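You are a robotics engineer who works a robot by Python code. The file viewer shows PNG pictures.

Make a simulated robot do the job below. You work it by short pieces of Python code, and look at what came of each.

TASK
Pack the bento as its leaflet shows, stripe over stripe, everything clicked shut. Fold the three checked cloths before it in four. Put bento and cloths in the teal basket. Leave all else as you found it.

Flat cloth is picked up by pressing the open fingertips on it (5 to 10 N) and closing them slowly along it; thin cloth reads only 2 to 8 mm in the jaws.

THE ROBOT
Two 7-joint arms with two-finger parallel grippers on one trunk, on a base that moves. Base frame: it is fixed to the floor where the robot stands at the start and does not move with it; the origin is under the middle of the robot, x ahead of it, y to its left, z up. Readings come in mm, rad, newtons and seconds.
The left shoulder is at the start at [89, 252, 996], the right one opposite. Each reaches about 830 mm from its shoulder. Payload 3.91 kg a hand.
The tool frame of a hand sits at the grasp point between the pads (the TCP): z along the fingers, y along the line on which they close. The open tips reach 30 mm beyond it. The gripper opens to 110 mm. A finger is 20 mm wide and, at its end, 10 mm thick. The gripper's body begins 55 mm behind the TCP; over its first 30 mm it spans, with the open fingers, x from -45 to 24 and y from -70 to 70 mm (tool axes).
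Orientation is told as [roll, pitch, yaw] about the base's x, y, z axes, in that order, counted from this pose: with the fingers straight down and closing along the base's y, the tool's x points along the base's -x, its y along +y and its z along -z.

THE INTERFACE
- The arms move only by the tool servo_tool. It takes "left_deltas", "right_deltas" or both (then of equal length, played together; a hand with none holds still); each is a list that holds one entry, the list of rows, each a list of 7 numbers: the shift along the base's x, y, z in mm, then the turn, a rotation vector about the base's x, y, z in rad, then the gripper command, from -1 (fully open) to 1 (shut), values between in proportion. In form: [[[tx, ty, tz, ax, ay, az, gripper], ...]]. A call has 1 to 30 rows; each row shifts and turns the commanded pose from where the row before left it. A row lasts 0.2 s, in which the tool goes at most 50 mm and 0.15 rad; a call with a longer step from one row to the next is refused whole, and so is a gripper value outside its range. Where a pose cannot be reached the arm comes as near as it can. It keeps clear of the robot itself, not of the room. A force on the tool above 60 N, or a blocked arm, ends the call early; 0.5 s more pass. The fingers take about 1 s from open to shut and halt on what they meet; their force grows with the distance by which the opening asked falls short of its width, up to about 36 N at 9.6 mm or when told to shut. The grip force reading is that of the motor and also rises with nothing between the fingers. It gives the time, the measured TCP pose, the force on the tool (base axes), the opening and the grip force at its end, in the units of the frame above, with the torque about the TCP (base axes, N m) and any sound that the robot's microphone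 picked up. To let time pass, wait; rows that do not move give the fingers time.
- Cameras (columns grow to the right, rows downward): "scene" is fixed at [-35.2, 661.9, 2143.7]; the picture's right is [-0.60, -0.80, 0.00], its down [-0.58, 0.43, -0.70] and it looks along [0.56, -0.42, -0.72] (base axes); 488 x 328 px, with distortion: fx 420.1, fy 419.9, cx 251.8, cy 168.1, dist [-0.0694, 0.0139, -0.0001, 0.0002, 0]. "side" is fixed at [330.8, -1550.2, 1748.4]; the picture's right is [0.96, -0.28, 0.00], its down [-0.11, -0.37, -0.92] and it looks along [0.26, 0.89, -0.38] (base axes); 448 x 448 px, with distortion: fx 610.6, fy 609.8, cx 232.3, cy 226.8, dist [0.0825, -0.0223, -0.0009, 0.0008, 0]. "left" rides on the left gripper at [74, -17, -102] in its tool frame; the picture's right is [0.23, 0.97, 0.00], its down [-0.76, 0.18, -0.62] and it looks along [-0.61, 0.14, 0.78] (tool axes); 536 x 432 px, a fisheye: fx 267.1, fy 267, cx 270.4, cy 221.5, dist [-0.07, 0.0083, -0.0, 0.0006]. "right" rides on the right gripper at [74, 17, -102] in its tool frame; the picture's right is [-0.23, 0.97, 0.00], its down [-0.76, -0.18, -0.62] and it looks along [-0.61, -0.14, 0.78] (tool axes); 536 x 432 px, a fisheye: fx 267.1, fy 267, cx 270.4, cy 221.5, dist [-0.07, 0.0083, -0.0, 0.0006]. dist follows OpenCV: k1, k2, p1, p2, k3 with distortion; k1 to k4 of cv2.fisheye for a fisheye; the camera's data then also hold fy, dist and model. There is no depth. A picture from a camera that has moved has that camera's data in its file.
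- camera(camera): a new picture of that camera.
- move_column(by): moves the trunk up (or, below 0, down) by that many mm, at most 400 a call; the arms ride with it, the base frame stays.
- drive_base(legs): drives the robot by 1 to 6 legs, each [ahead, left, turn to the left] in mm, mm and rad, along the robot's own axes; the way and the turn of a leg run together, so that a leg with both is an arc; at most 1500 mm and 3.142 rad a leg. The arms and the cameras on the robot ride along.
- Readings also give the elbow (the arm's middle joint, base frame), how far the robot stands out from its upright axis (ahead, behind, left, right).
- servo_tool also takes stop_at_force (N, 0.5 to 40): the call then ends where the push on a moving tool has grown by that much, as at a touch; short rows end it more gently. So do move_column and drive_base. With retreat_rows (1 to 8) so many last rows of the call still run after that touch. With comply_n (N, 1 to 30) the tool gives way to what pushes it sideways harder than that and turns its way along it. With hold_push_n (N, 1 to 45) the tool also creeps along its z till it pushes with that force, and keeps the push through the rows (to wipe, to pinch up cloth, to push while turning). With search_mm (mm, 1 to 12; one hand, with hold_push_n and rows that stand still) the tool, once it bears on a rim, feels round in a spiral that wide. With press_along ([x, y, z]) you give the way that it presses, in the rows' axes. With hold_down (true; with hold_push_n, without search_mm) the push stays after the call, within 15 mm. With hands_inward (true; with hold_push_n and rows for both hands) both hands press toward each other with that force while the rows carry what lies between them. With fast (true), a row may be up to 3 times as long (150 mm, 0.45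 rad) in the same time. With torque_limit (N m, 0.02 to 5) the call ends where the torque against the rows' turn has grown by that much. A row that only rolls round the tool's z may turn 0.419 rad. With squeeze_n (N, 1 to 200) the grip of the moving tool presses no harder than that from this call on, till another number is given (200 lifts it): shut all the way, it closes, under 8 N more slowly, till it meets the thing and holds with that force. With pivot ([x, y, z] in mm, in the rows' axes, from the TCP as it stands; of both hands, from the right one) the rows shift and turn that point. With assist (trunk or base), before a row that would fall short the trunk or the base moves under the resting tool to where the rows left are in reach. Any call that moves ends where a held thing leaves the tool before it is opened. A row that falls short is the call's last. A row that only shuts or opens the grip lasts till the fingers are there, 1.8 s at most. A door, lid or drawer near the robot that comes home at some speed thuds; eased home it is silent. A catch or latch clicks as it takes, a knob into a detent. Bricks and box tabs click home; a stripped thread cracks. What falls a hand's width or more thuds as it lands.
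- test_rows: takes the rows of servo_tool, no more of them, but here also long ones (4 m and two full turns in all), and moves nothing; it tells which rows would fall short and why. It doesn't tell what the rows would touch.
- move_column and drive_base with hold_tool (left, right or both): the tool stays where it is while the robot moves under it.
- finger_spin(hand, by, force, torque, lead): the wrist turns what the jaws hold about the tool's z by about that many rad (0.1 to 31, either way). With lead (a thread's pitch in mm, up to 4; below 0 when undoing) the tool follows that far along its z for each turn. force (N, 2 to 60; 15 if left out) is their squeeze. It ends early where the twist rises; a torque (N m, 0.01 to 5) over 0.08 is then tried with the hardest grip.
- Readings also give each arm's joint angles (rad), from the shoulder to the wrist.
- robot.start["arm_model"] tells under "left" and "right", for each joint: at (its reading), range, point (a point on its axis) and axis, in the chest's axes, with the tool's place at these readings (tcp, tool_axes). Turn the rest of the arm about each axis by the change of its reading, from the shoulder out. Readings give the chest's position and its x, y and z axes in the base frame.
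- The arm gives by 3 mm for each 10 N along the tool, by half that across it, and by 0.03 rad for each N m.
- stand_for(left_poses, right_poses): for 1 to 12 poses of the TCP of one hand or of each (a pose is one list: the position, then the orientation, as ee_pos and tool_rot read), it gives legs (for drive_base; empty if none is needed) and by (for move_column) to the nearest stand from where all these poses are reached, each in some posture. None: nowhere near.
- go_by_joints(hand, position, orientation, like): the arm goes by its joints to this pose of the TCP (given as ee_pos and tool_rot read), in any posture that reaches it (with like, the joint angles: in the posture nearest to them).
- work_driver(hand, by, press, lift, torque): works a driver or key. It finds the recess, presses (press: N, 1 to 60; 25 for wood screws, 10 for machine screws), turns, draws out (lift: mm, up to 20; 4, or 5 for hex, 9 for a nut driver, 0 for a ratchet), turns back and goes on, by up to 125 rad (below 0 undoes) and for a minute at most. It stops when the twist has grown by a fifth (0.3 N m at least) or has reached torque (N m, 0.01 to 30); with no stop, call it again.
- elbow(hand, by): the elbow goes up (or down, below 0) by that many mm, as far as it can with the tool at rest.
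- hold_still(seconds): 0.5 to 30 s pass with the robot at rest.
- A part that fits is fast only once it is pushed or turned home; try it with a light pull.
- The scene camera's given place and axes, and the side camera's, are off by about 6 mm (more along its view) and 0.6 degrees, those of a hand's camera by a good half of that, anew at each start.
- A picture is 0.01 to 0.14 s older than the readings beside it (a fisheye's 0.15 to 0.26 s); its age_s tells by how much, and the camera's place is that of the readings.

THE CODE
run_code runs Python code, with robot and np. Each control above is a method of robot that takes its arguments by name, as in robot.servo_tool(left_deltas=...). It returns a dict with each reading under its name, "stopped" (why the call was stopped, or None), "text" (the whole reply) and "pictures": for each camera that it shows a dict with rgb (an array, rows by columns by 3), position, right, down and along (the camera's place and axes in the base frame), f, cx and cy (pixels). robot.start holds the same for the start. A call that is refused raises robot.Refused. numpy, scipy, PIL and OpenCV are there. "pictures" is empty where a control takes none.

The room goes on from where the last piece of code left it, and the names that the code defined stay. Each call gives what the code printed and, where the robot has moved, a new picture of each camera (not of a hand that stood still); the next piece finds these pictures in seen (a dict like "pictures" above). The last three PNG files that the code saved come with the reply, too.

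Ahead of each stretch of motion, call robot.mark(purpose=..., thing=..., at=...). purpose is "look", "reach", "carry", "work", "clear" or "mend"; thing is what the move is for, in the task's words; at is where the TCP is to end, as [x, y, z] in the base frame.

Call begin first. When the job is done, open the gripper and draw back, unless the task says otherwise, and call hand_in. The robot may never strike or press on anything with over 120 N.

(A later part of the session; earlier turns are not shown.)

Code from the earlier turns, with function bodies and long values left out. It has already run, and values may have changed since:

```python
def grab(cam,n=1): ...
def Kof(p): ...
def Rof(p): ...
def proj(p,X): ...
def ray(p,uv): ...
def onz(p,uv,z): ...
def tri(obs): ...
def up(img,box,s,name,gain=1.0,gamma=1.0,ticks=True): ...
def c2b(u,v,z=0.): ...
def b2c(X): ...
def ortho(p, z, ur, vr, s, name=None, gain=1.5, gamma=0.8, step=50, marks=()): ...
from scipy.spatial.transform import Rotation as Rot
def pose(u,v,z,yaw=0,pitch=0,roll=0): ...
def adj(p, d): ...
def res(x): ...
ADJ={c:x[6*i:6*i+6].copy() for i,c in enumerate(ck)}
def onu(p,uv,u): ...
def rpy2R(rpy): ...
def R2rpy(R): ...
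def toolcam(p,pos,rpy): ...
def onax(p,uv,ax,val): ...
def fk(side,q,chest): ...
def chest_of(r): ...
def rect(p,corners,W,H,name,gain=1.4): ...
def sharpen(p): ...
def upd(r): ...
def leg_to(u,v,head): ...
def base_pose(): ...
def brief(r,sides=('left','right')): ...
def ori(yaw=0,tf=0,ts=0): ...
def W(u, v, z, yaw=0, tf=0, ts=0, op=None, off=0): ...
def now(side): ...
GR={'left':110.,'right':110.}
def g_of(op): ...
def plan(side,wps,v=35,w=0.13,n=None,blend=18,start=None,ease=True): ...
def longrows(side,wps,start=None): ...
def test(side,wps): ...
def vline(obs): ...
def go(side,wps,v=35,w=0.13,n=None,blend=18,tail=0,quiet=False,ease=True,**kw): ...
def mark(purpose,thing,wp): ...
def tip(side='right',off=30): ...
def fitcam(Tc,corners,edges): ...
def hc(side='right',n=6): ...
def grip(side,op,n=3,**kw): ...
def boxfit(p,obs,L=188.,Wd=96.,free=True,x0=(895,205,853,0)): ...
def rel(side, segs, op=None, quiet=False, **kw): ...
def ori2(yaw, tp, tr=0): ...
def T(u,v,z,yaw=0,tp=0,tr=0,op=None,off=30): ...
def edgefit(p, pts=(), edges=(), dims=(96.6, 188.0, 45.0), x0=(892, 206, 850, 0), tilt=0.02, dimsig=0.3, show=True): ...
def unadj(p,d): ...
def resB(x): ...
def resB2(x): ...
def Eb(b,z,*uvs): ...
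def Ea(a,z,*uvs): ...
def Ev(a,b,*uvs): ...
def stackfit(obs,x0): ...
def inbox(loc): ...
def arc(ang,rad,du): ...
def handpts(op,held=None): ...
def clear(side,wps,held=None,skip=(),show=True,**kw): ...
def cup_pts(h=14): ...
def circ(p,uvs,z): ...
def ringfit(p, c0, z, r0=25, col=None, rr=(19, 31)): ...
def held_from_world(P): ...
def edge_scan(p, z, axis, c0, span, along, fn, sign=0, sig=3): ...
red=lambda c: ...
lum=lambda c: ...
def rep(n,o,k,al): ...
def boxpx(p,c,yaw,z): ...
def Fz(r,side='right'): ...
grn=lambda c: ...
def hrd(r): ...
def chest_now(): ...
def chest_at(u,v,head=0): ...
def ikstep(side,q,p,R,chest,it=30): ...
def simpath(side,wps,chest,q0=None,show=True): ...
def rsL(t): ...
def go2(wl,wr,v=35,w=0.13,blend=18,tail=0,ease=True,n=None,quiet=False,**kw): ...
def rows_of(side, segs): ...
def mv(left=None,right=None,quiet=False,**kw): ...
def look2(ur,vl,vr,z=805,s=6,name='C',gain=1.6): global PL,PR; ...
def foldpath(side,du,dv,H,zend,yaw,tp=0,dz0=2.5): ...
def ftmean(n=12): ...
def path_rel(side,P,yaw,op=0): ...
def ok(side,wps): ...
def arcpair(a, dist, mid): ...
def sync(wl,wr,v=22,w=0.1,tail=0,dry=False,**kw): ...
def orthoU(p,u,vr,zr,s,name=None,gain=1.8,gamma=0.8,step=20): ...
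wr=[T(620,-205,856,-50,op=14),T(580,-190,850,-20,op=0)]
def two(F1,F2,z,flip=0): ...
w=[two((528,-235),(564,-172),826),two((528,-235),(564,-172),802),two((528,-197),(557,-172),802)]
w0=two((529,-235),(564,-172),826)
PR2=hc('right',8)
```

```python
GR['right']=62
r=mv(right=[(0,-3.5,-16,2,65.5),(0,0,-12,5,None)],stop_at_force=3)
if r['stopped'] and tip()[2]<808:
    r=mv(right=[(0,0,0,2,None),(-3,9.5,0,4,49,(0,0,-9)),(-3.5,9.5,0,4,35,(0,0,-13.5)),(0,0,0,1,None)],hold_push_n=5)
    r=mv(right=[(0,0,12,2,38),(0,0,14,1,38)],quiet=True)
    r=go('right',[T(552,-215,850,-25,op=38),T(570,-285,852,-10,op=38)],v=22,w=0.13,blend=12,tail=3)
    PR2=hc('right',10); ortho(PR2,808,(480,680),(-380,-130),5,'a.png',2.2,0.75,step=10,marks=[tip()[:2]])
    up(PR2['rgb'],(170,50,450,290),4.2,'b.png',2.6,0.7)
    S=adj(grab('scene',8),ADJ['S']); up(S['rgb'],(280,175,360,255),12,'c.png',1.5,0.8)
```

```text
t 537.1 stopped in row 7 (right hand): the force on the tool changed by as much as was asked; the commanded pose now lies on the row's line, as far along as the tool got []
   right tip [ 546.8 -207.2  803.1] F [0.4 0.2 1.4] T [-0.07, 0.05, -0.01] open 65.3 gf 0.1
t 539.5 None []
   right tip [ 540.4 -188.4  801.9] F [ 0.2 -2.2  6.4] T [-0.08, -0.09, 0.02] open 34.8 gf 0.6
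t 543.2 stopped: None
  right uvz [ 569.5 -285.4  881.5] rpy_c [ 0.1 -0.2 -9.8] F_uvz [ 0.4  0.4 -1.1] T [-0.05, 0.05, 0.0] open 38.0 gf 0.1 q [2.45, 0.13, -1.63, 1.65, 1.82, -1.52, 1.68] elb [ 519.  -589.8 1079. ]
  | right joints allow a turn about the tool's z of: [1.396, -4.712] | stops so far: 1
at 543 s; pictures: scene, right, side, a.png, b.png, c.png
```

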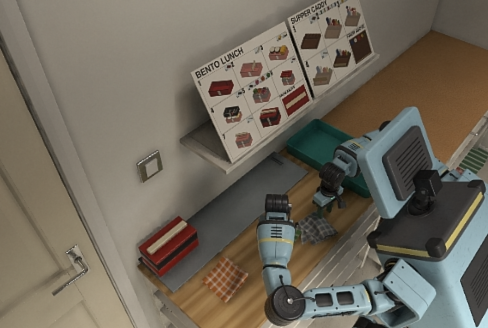

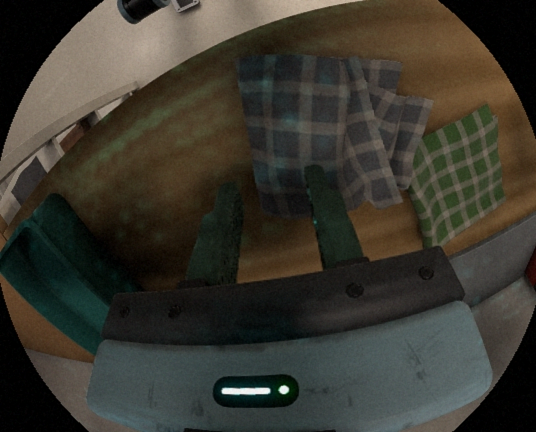

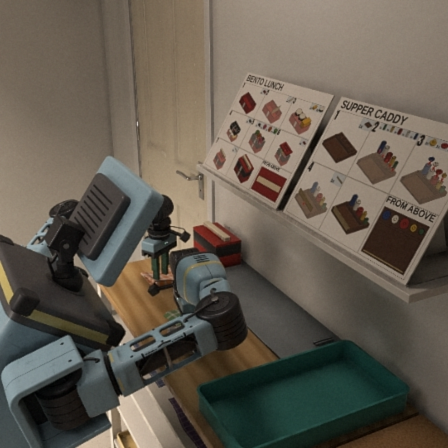

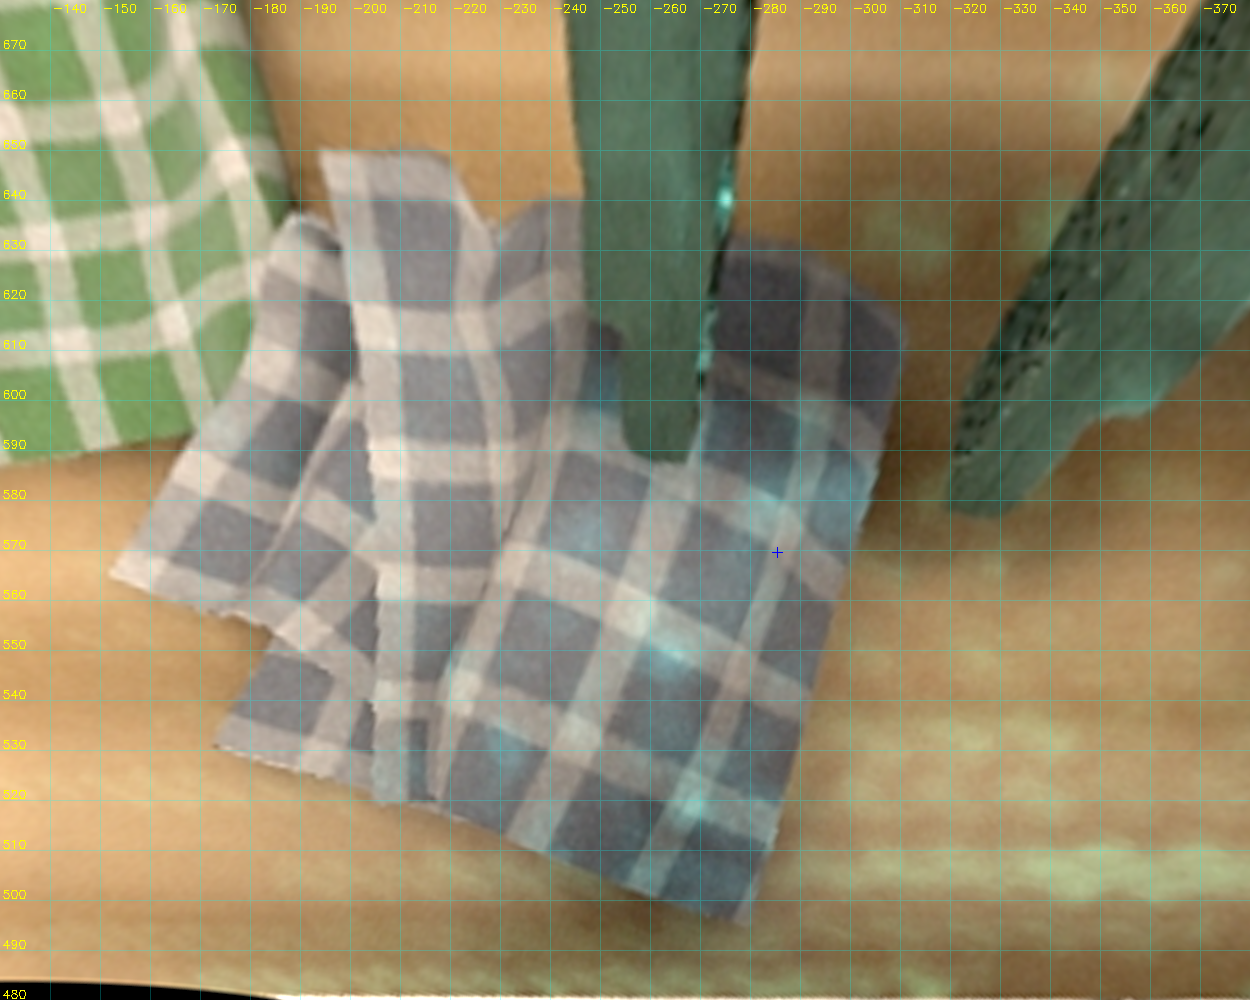

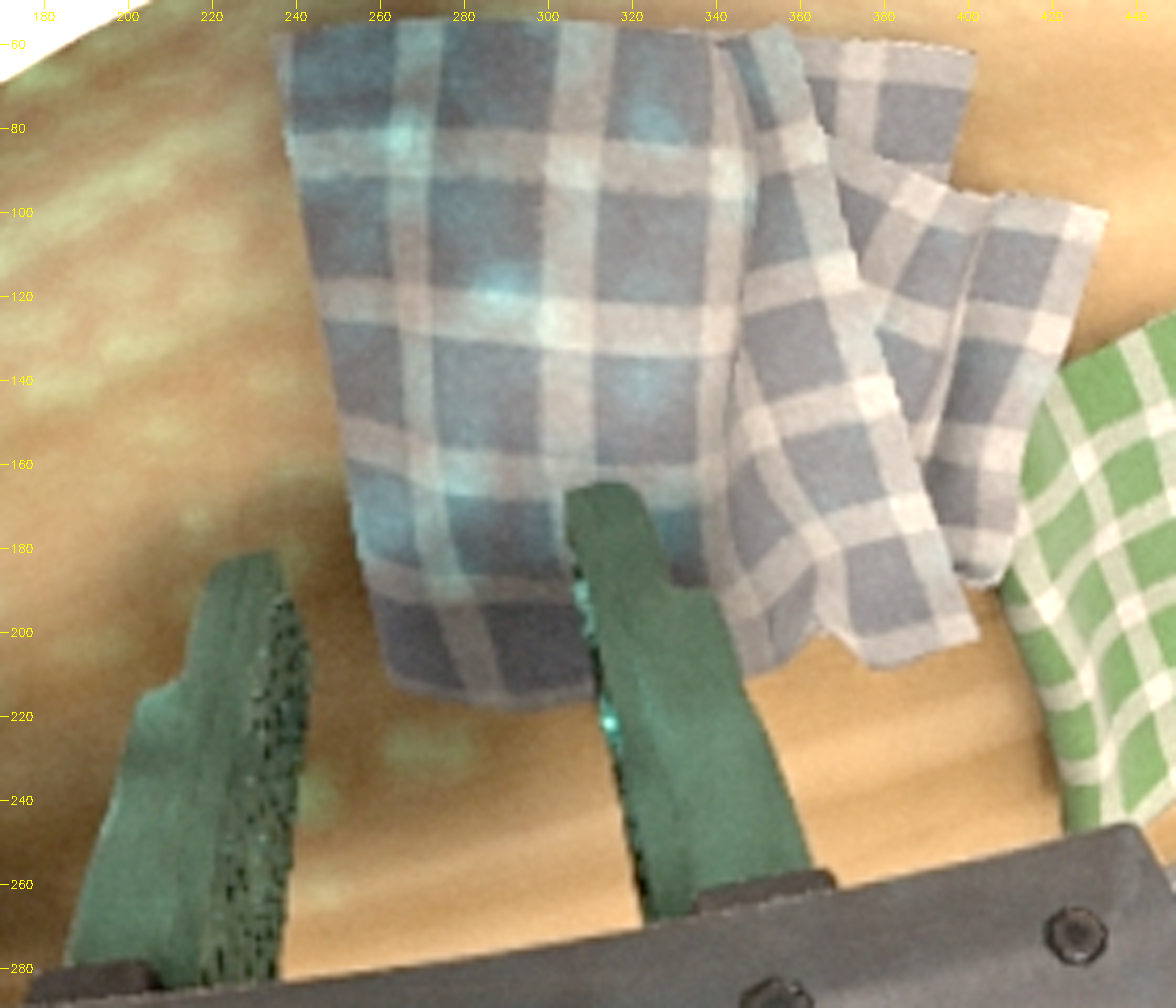

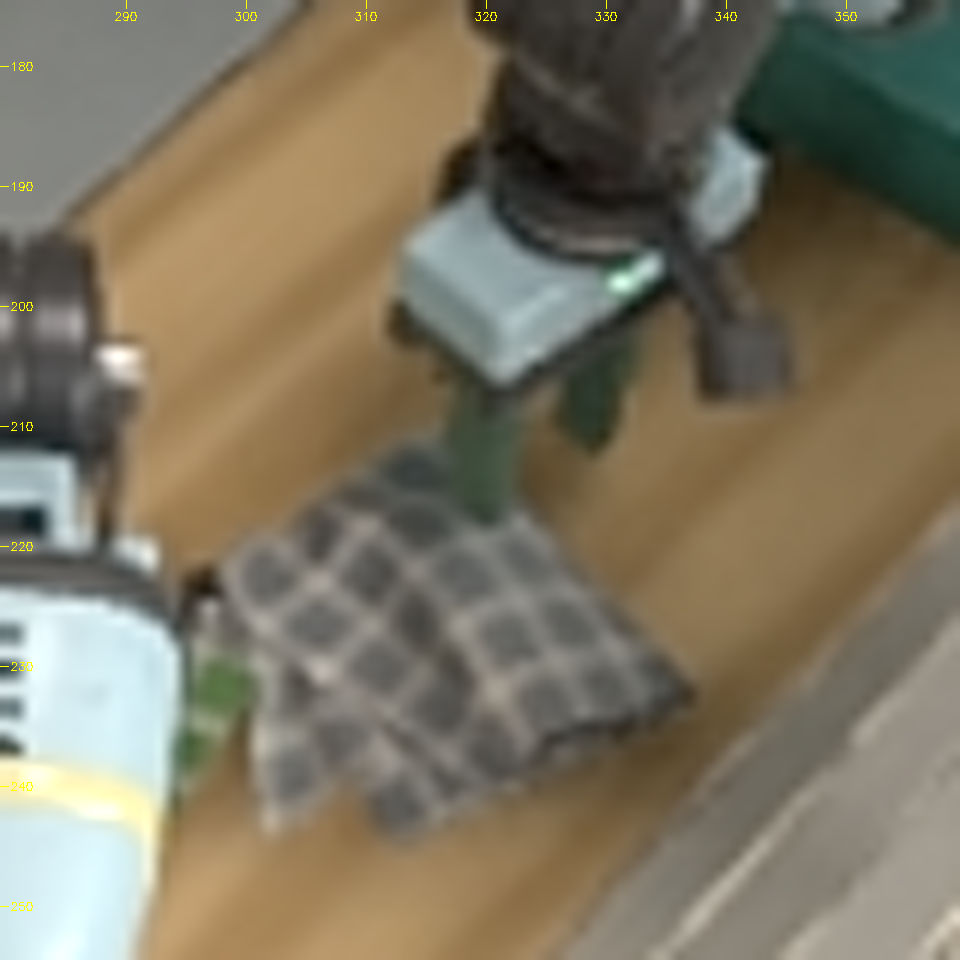

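```python
wl=[T(575,-150,870,150,op=32),T(568,-176,832,159,op=32)]
wr=[T(590,-380,900,35,10,op=40),T(610,-450,935,80,35,op=44)]
t=robot.test_rows(left_deltas=[longrows('left',wl)],right_deltas=[longrows('right',wr)])['text']; print(t)
if 'every row' in t and clear('right',wr)>5:
    mark('mend','grey checked cloth',T(568,-176,806,159))
    r=sync(wl,wr,v=28,w=0.13,tail=2)
    PL=hc('left',8); ortho(PL,808,(510,650),(-260,-110),7,'a.png',2.2,0.75,step=10,marks=[tip('left')[:2]])
```

```text
every row is in reach
clearance {}
rows 15 tip distance 227.0 296.0
t 546.9 stopped: None
  left uvz [ 568.3 -175.9  862.3] rpy_c [  0.1  -0.1 159. ] F_uvz [0.3 0.3 0.1] T [-0.03, 0.05, 0.01] open 32.8 gf 0.0 q [2.41, 0.69, -1.65, 2.03, -1.39, 1.55, 0.97] elb [ 469.  116. 1053.]
  right uvz [ 607.2 -466.7  959.7] rpy_c [ -0.2 -34.8  80. ] F_uvz [ 1.4  1.7 -6.9] T [0.36, 0.11, 0.07] open 43.9 gf 0.0 q [2.25, 0.89, -1.26, 1.95, 1.91, -1.31, -0.31] elb [ 425.6 -816.8 1015.9]
  | left joints allow a turn about the tool's z of: [4.014, -2.094] | right joints allow a turn about the tool's z of: [3.491, -2.618] | stops so far: 1
  tips [ 568.2 -175.9  832.3] [ 610.2 -449.8  935.1]
at 547 s; pictures: scene, right, left, side, a.png
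```

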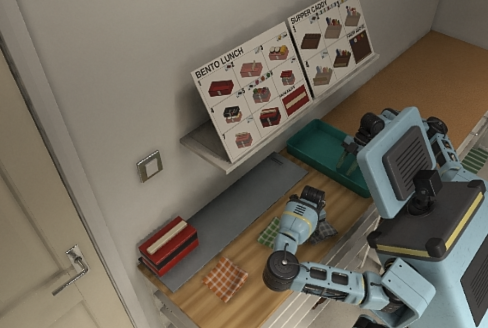

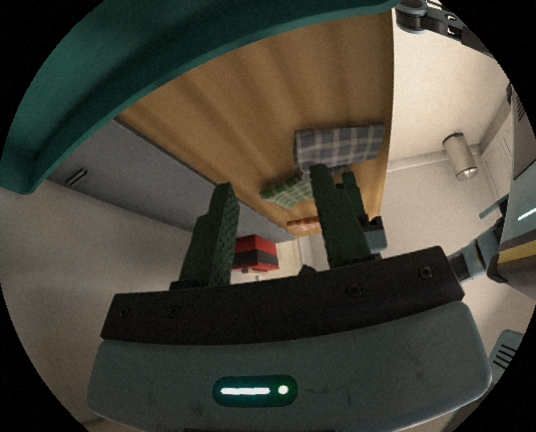

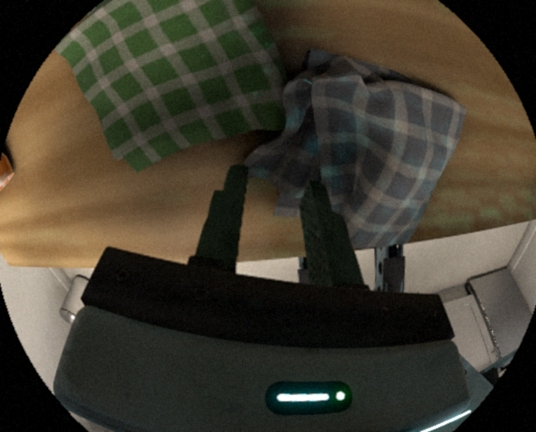

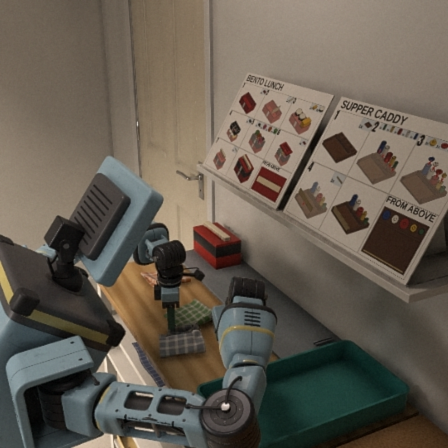

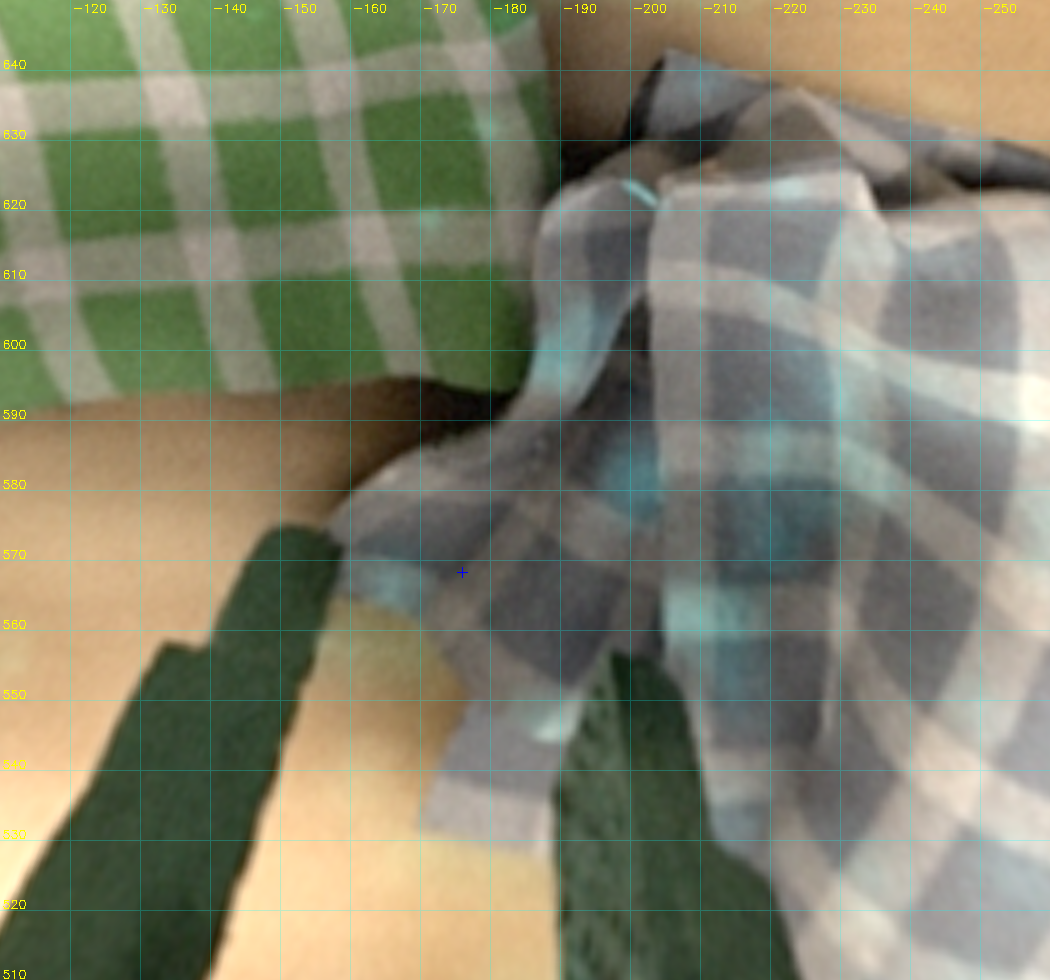

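```python
r=mv(left=[(0.5,2.5,-18,2,None),(0,0,-12,5,None)],stop_at_force=3)
if r['stopped'] and tip('left')[2]<813:
    r=mv(left=[(0,0,0,2,None),(0,0,0,8,0),(0,0,0,2,0)],hold_push_n=7)
    t=tip('left')
    r=go('left',[T(t[0],t[1],t[2]+20,159,op=0),T(t[0]-3,t[1]-15,t[2]+70,159,op=0)],v=20,blend=10,tail=2)
    PL=hc('left',6); up(PL['rgb'],(150,40,480,290),3.5,'a.png',2.2,0.75)
```

```text
t 549.1 stopped in row 7 (left hand): the force on the tool changed by as much as was asked; the commanded pose now lies on the row's line, as far along as the tool got []
   left tip [ 568.7 -173.1  807.6] F [0.5 0.2 1.9] T [0.02, 0.03, 0.0] open 32.5 gf 0.1
t 552.9 None []
   left tip [ 568.1 -174.9  806.9] F [-0.6 -2.2  6.6] T [-0.07, 0.0, 0.0] open 0.0 gf 27.9
t 554.6 stopped: None
  left uvz [ 565.6 -189.2  903.8] rpy_c [ -0.1   0.  158.8] F_uvz [0.  0.  0.2] T [-0.0, -0.01, -0.01] open 0.0 gf 27.9 q [2.46, 0.65, -1.57, 2.0, -1.32, 1.63, 0.99] elb [ 472.7  104.  1069.2]
  | left joints allow a turn about the tool's z of: [4.014, -2.094] | stops so far: 1
at 555 s; pictures: scene, left, side, a.png
```

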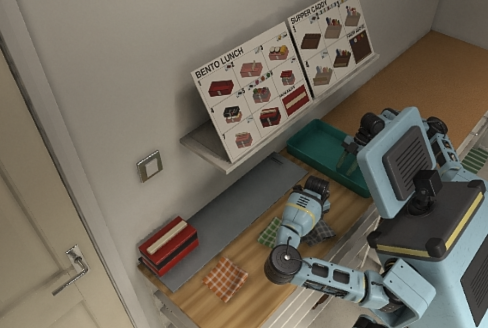

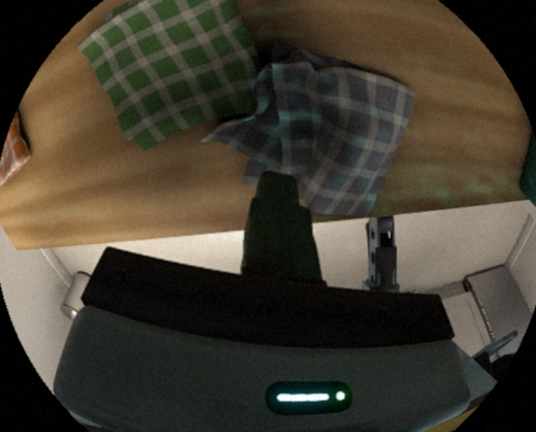

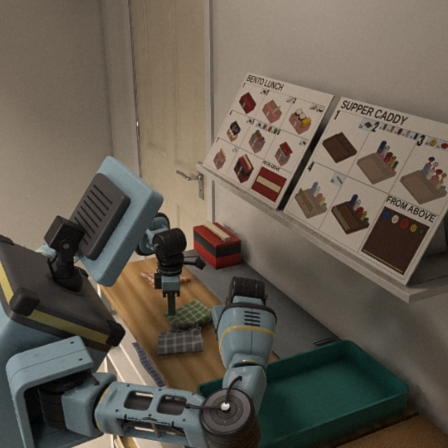

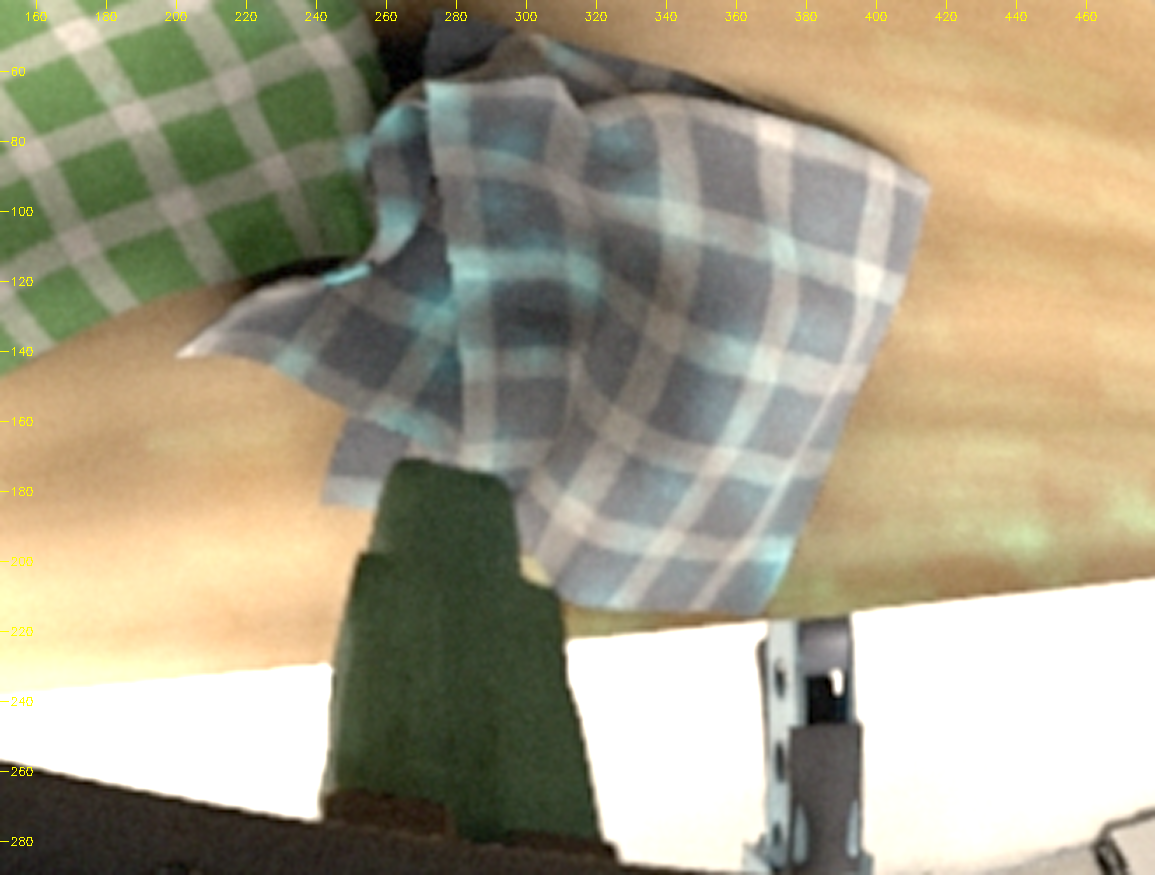

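```python
PL=hc('left',10); ortho(PL,808,(510,650),(-260,-110),7,'a.png',2.2,0.75,step=10,marks=[tip('left')[:2]])
PR=hc('right',8); up(PR['rgb'],(240,110,400,250),7,'b.png',1.8,0.75)
```

```text
at 555 s; pictures: a.png, b.png
```

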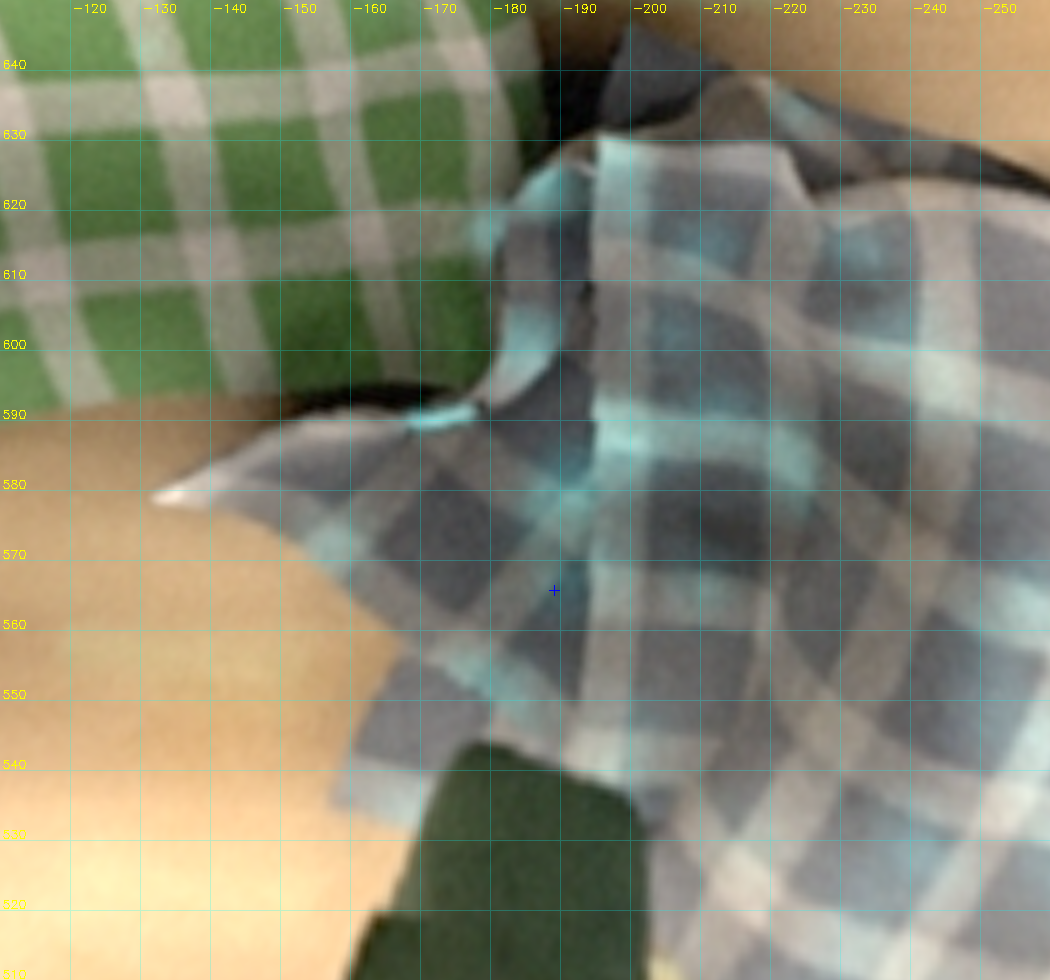

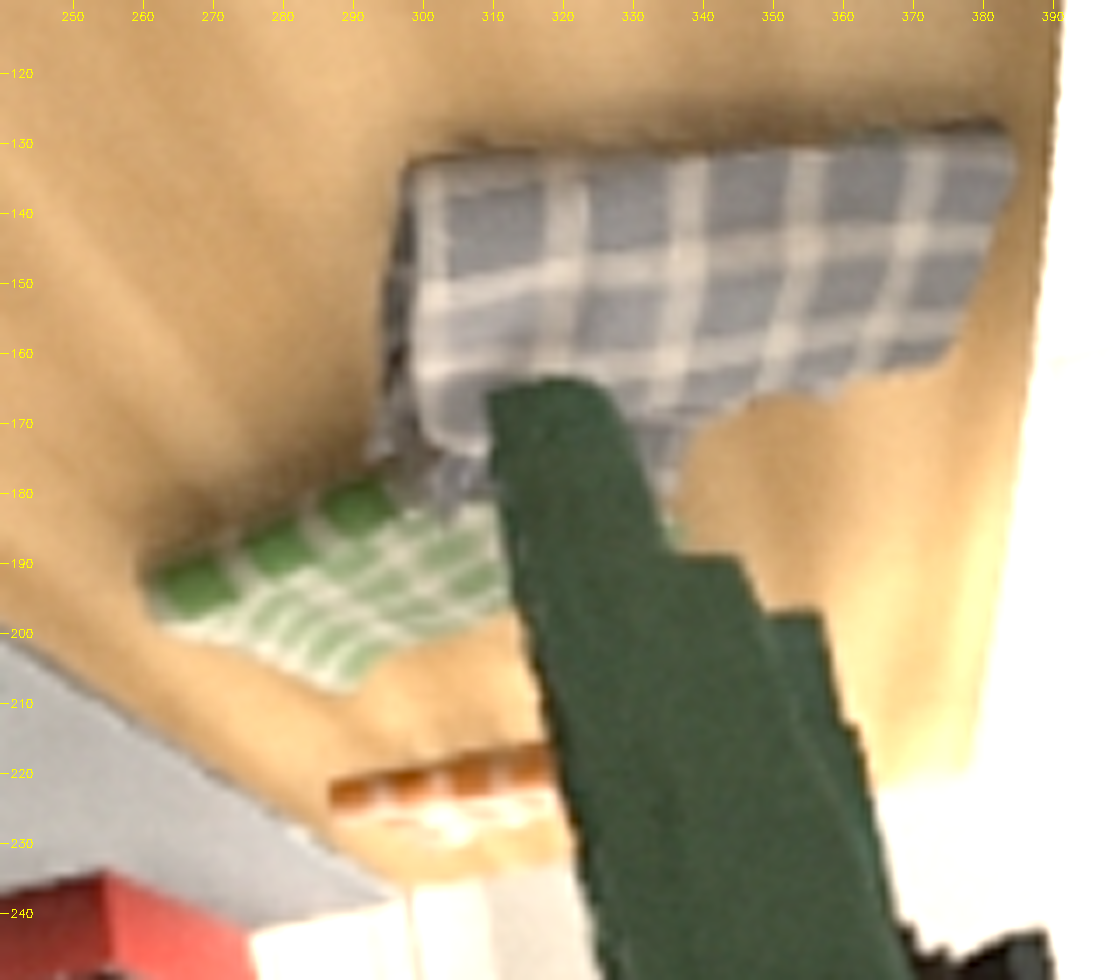

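```python
mark('mend','grey checked cloth',T(569,-161,806,152))
r=go('left',[T(568,-163,845,153,0,2.5,op=38),T(569,-161.5,816,152,0,2.5,op=38)],v=20,blend=10,quiet=True)
r=mv(left=[(0,0,-13,6,None)],stop_at_force=3)
if r['stopped'] and tip('left')[2]<813:
    r=mv(left=[(0,0,0,3,None),(0,0,0,9,0),(0,0,0,2,0)],hold_push_n=8)
    if r['left_opening']>1:
        t=tip('left')
        r=go('left',[T(t[0],t[1],t[2]+20,152,op=0),T(t[0]-3,t[1]-15,t[2]+70,152,op=0)],v=20,blend=10,tail=2)
    PL=hc('left',6); up(PL['rgb'],(150,40,480,290),3.5,'a.png',2.2,0.75)
```

```text
t 557.8 stopped in row 6 (left hand): the force on the tool changed by as much as was asked; the commanded pose now lies on the row's line, as far along as the tool got []
   left tip [ 569.  -160.7  806.9] F [-0.3  0.3  1.3] T [-0.04, -0.03, 0.0] open 37.7 gf 0.1
t 562.4 None []
   left tip [ 569.3 -161.2  806.7] F [-1.5  1.1  9.7] T [-0.01, -0.04, -0.01] open 2.1 gf 36.0
t 564.1 stopped: None
  left uvz [ 566.1 -175.6  903.3] rpy_c [  0.4  -0.5 152.5] F_uvz [-0.2 -0.2 -0.3] T [-0.0, -0.02, 0.0] open 2.1 gf 36.5 q [2.44, 0.69, -1.55, 2.0, -1.32, 1.65, 0.85] elb [ 468.1  115.3 1062. ]
  | left joints allow a turn about the tool's z of: [3.84, -2.269] | stops so far: 1
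at 565 s; pictures: scene, left, side, a.png
```

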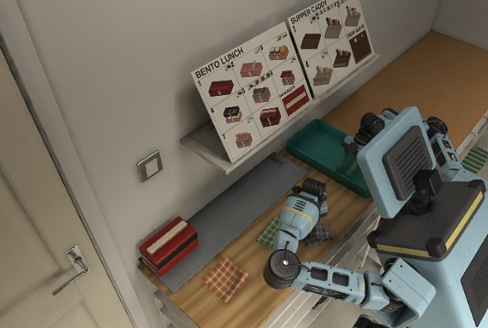

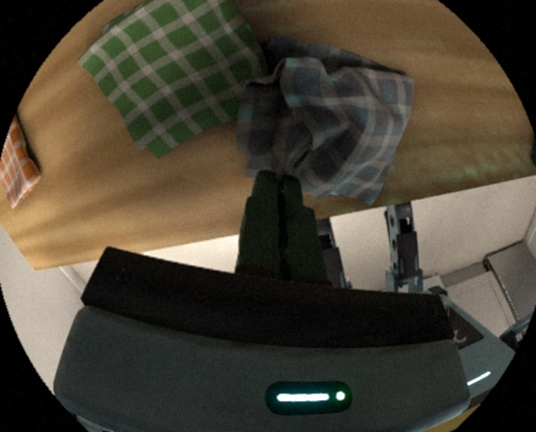

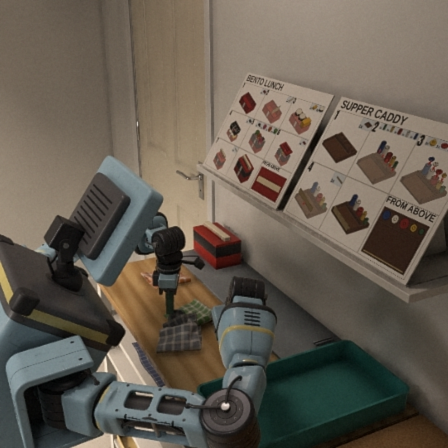

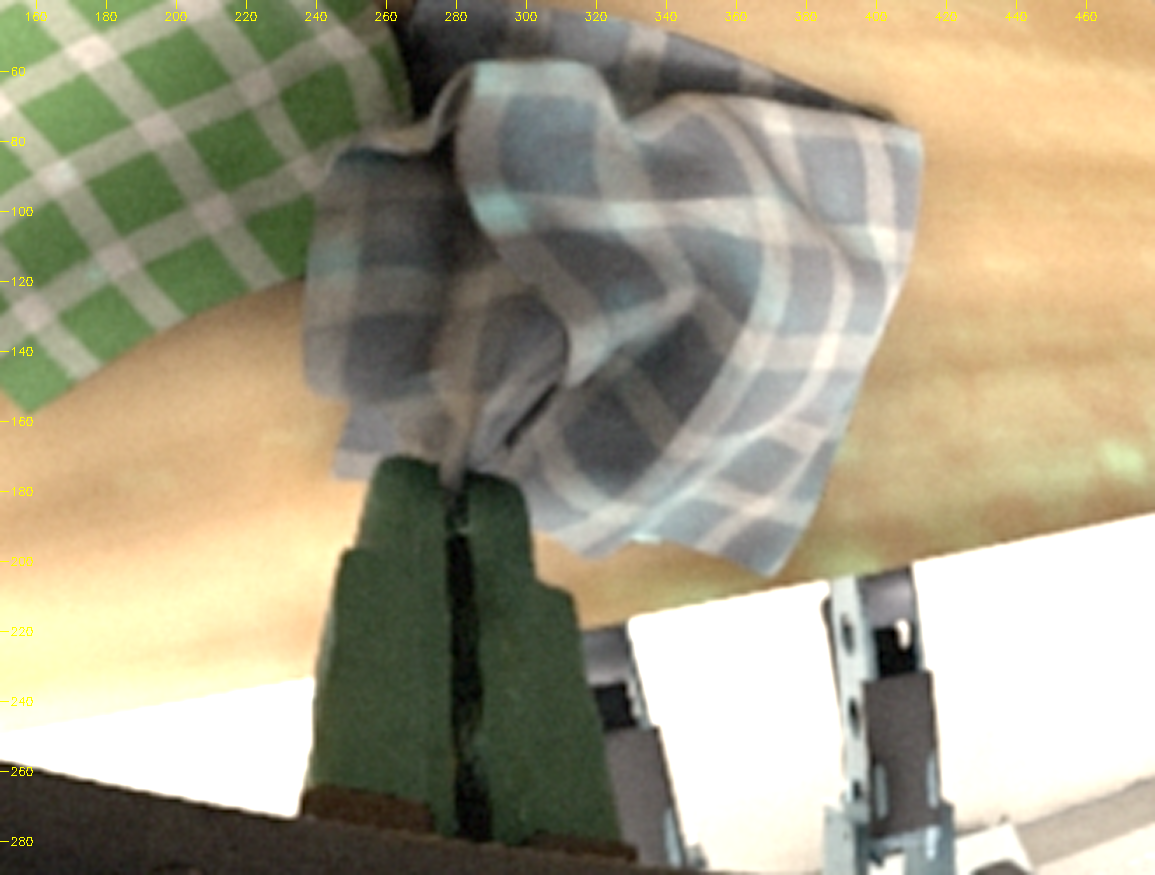

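```python
wl=[T(580,-225,990,158,-8,op=0),T(600,-255,1110,168,-16,op=0),T(610,-265,1170,172,-18,op=0)]
wr=[T(610,-452,940,84,48,op=44),T(610,-452,945,88,60,op=44),T(610,-450,950,90,68,op=44)]
t=robot.test_rows(left_deltas=[longrows('left',wl)],right_deltas=[longrows('right',wr)])['text']; print(t)
if 'every row' in t and clear('right',wr)>5 and clear('left',wl)>5:
    mark('mend','grey checked cloth',wl[-1])
    r=sync(wl,wr,v=24,w=0.1,tail=5)
    PL=hc('left',8); PR=hc('right',8); D=adj(grab('side',10),ADJ['D']); S=adj(grab('scene',8),ADJ['S'])
    up(PR['rgb'],(190,90,380,290),5,'a.png',1.6,0.8); up(D['rgb'],(150,205,250,350),7,'b.png',2.0,0.75); up(PL['rgb'],(195,60,345,220),7,'c.png',2.0,0.75)
```

```text
every row is in reach
clearance {}
clearance {}
rows 14 tip distance 233.0 287.0
t 568.8 stopped: None
  left uvz [ 600.3 -264.5 1198. ] rpy_c [ -0.5  18.2 171.6] F_uvz [-0.6  0.4 -0.5] T [-0.06, -0.09, -0.05] open 2.1 gf 35.9 q [2.92, 0.26, -1.38, 1.3, -1.23, 1.92, 1.0] elb [ 441.8  -14.  1218. ]
  right uvz [ 610.2 -478.5  961.3] rpy_c [ -0.5 -67.8  90.4] F_uvz [ 0.3  2.6 -7.5] T [0.81, 0.09, 0.01] open 43.9 gf 0.0 q [1.87, 1.02, -1.03, 1.89, 2.34, -1.01, -0.9] elb [ 383.8 -847.   946.9]
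  | left joints allow a turn about the tool's z of: [4.014, -1.92] | right joints allow a turn about the tool's z of: [4.189, -2.269] | stops so far: 1
  tips [ 609.6 -265.6 1169.5] [ 610.3 -450.7  950. ]
at 571 s; pictures: scene, right, left, side, a.png, b.png, c.png
```

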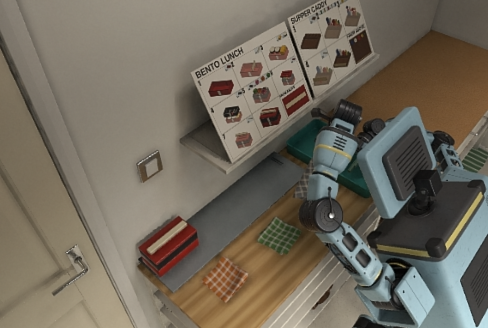

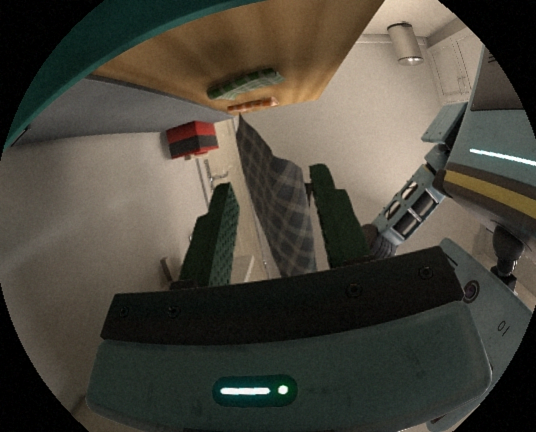

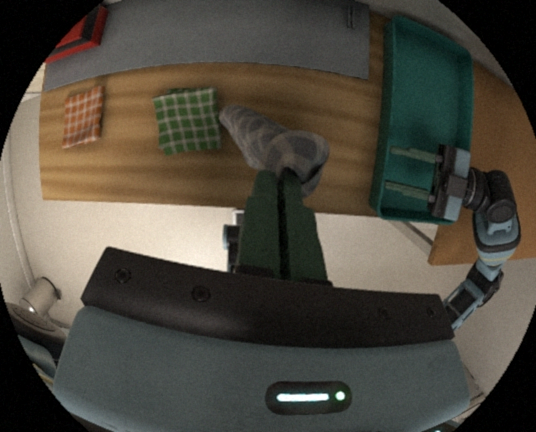

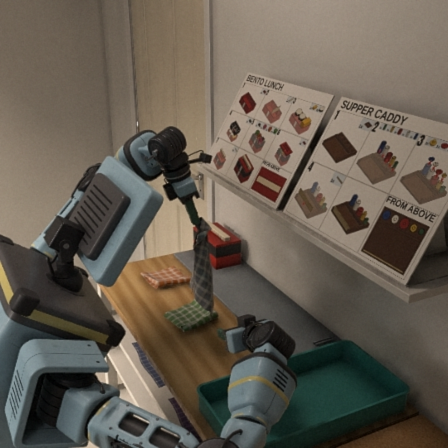

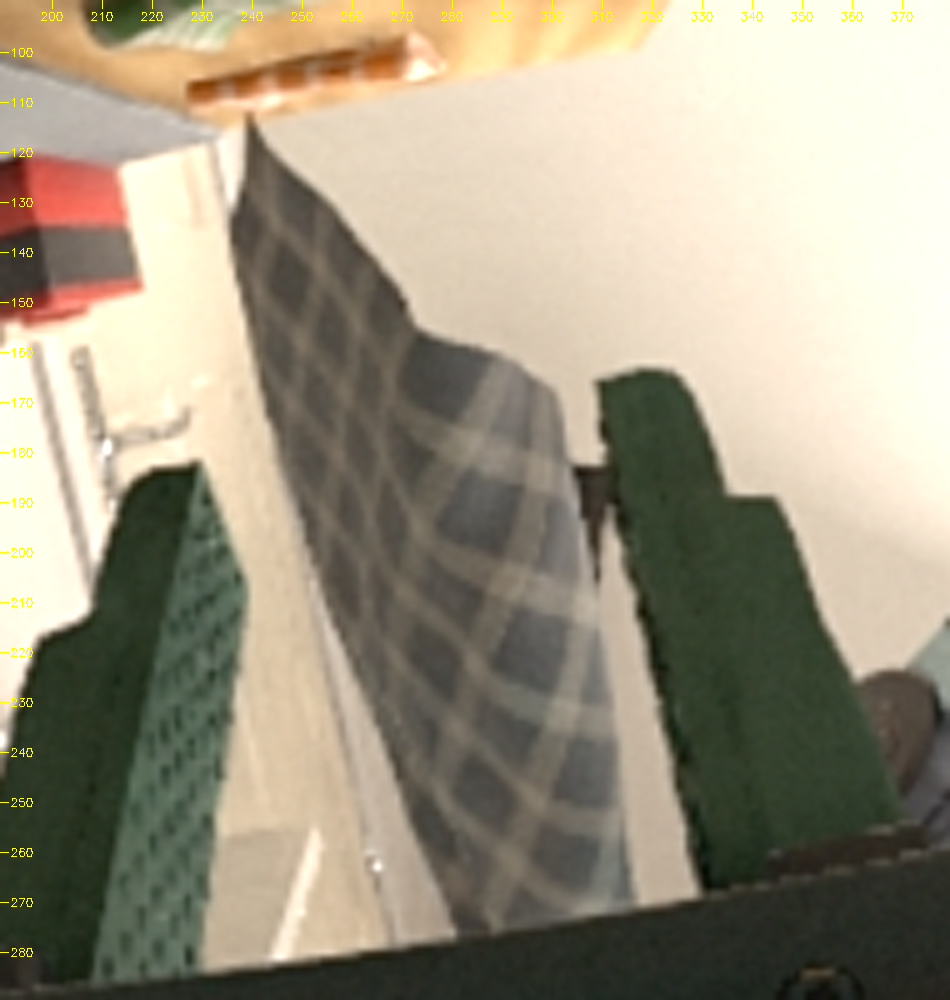

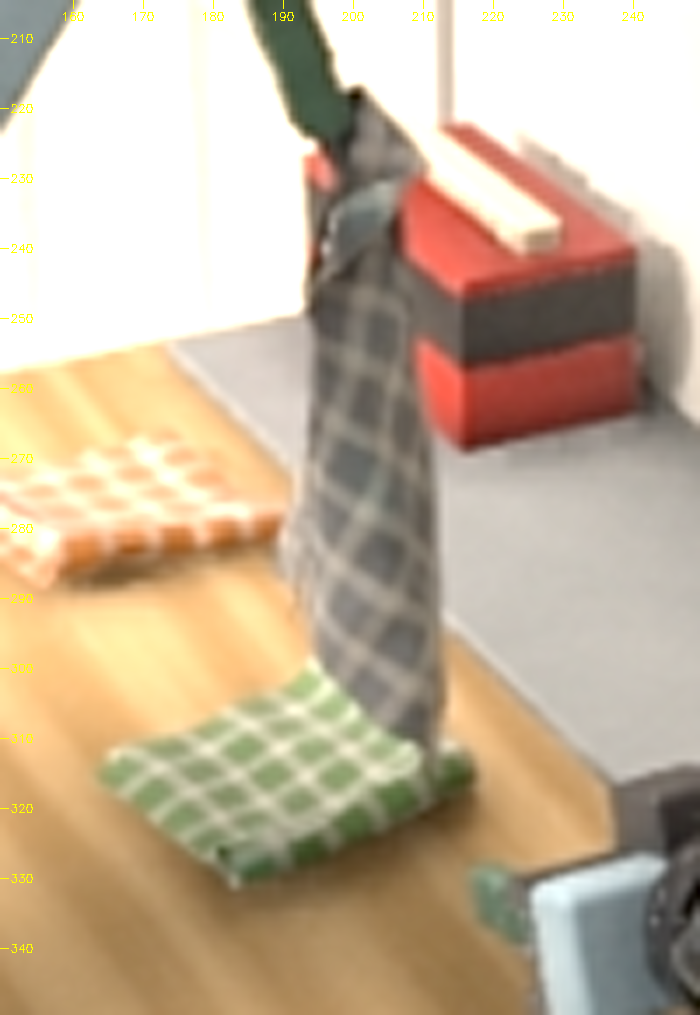

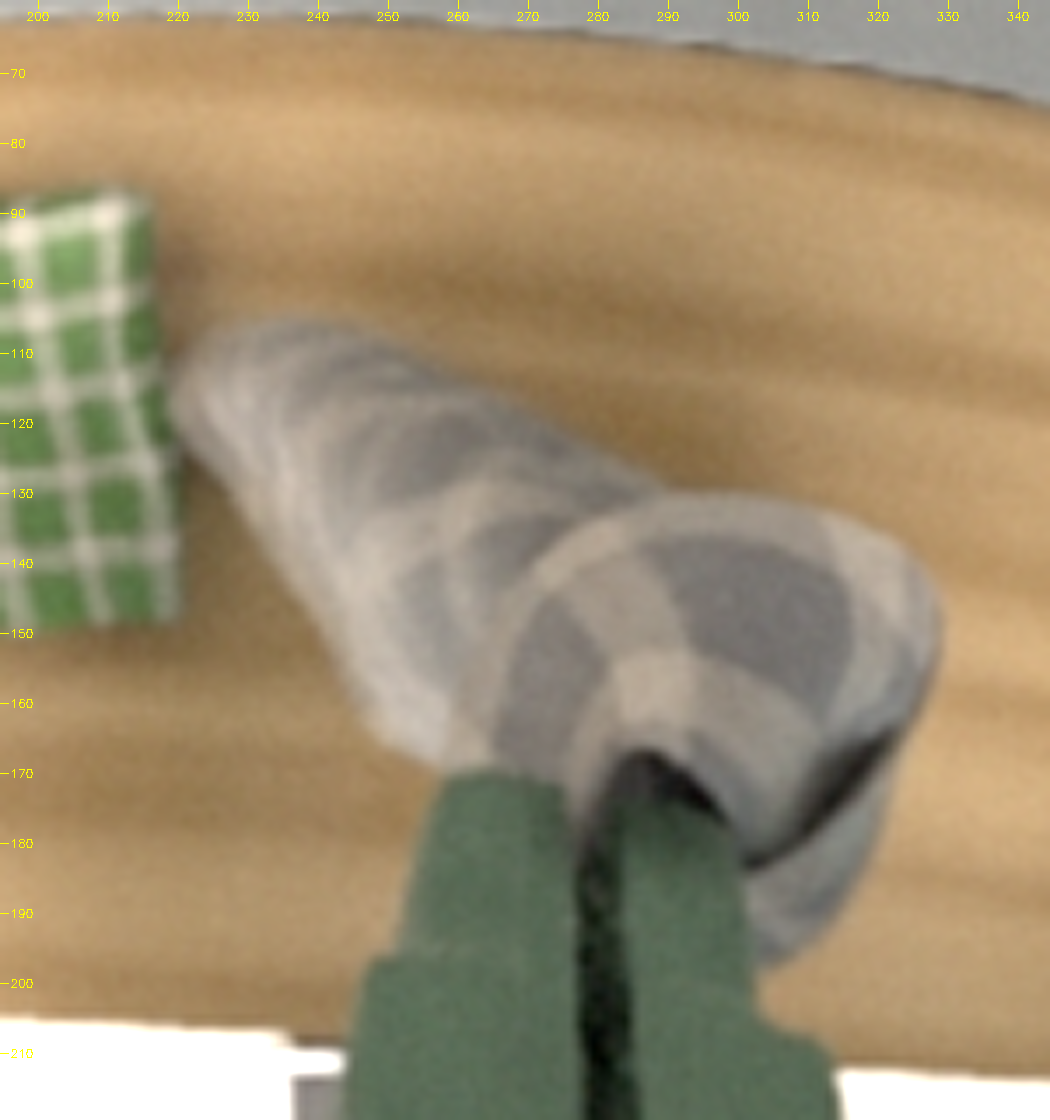

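```python
X,e=tri([(PR,(239,112)),(D,(211,317))]); print('low',b2c(X),e)
p,R=now('left'); tp_=p+R[:,2]*30
def rollw(a):
    R2=R@Rot.from_euler('z',-a,degrees=True).as_matrix(); return (tp_-R2[:,2]*30,R2,0)
wl=[rollw(40),rollw(80)]
if ok('left',wl):
    r=go('left',wl,v=22,w=0.09,tail=5)
    PL=hc('left',8); PR=hc('right',8); D=adj(grab('side',10),ADJ['D']); S=adj(grab('scene',8),ADJ['S'])
    up(PR['rgb'],(190,90,380,290),5,'a.png',1.6,0.8); up(D['rgb'],(150,205,250,350),7,'b.png',2.0,0.75); up(PL['rgb'],(195,60,345,220),7,'c.png',2.0,0.75)
```

```text
low [ 654.3 -258.5  873.7] [array([-0.8,  0.7]), array([-0.4,  0.3])]
t 575.2 stopped: None
  left uvz [ 600.9 -264.1 1197.7] rpy_c [  18.     3.3 -107.7] F_uvz [-0.5 -0.3 -1.3] T [0.05, -0.09, -0.03] open 2.1 gf 36.5 q [2.97, 0.27, -1.46, 1.3, -1.18, 1.86, 2.38] elb [ 432.   -11.3 1227. ]
  | left joints allow a turn about the tool's z of: [5.411, -0.524] | stops so far: 1
at 575 s; pictures: scene, left, side, a.png, b.png, c.png
```

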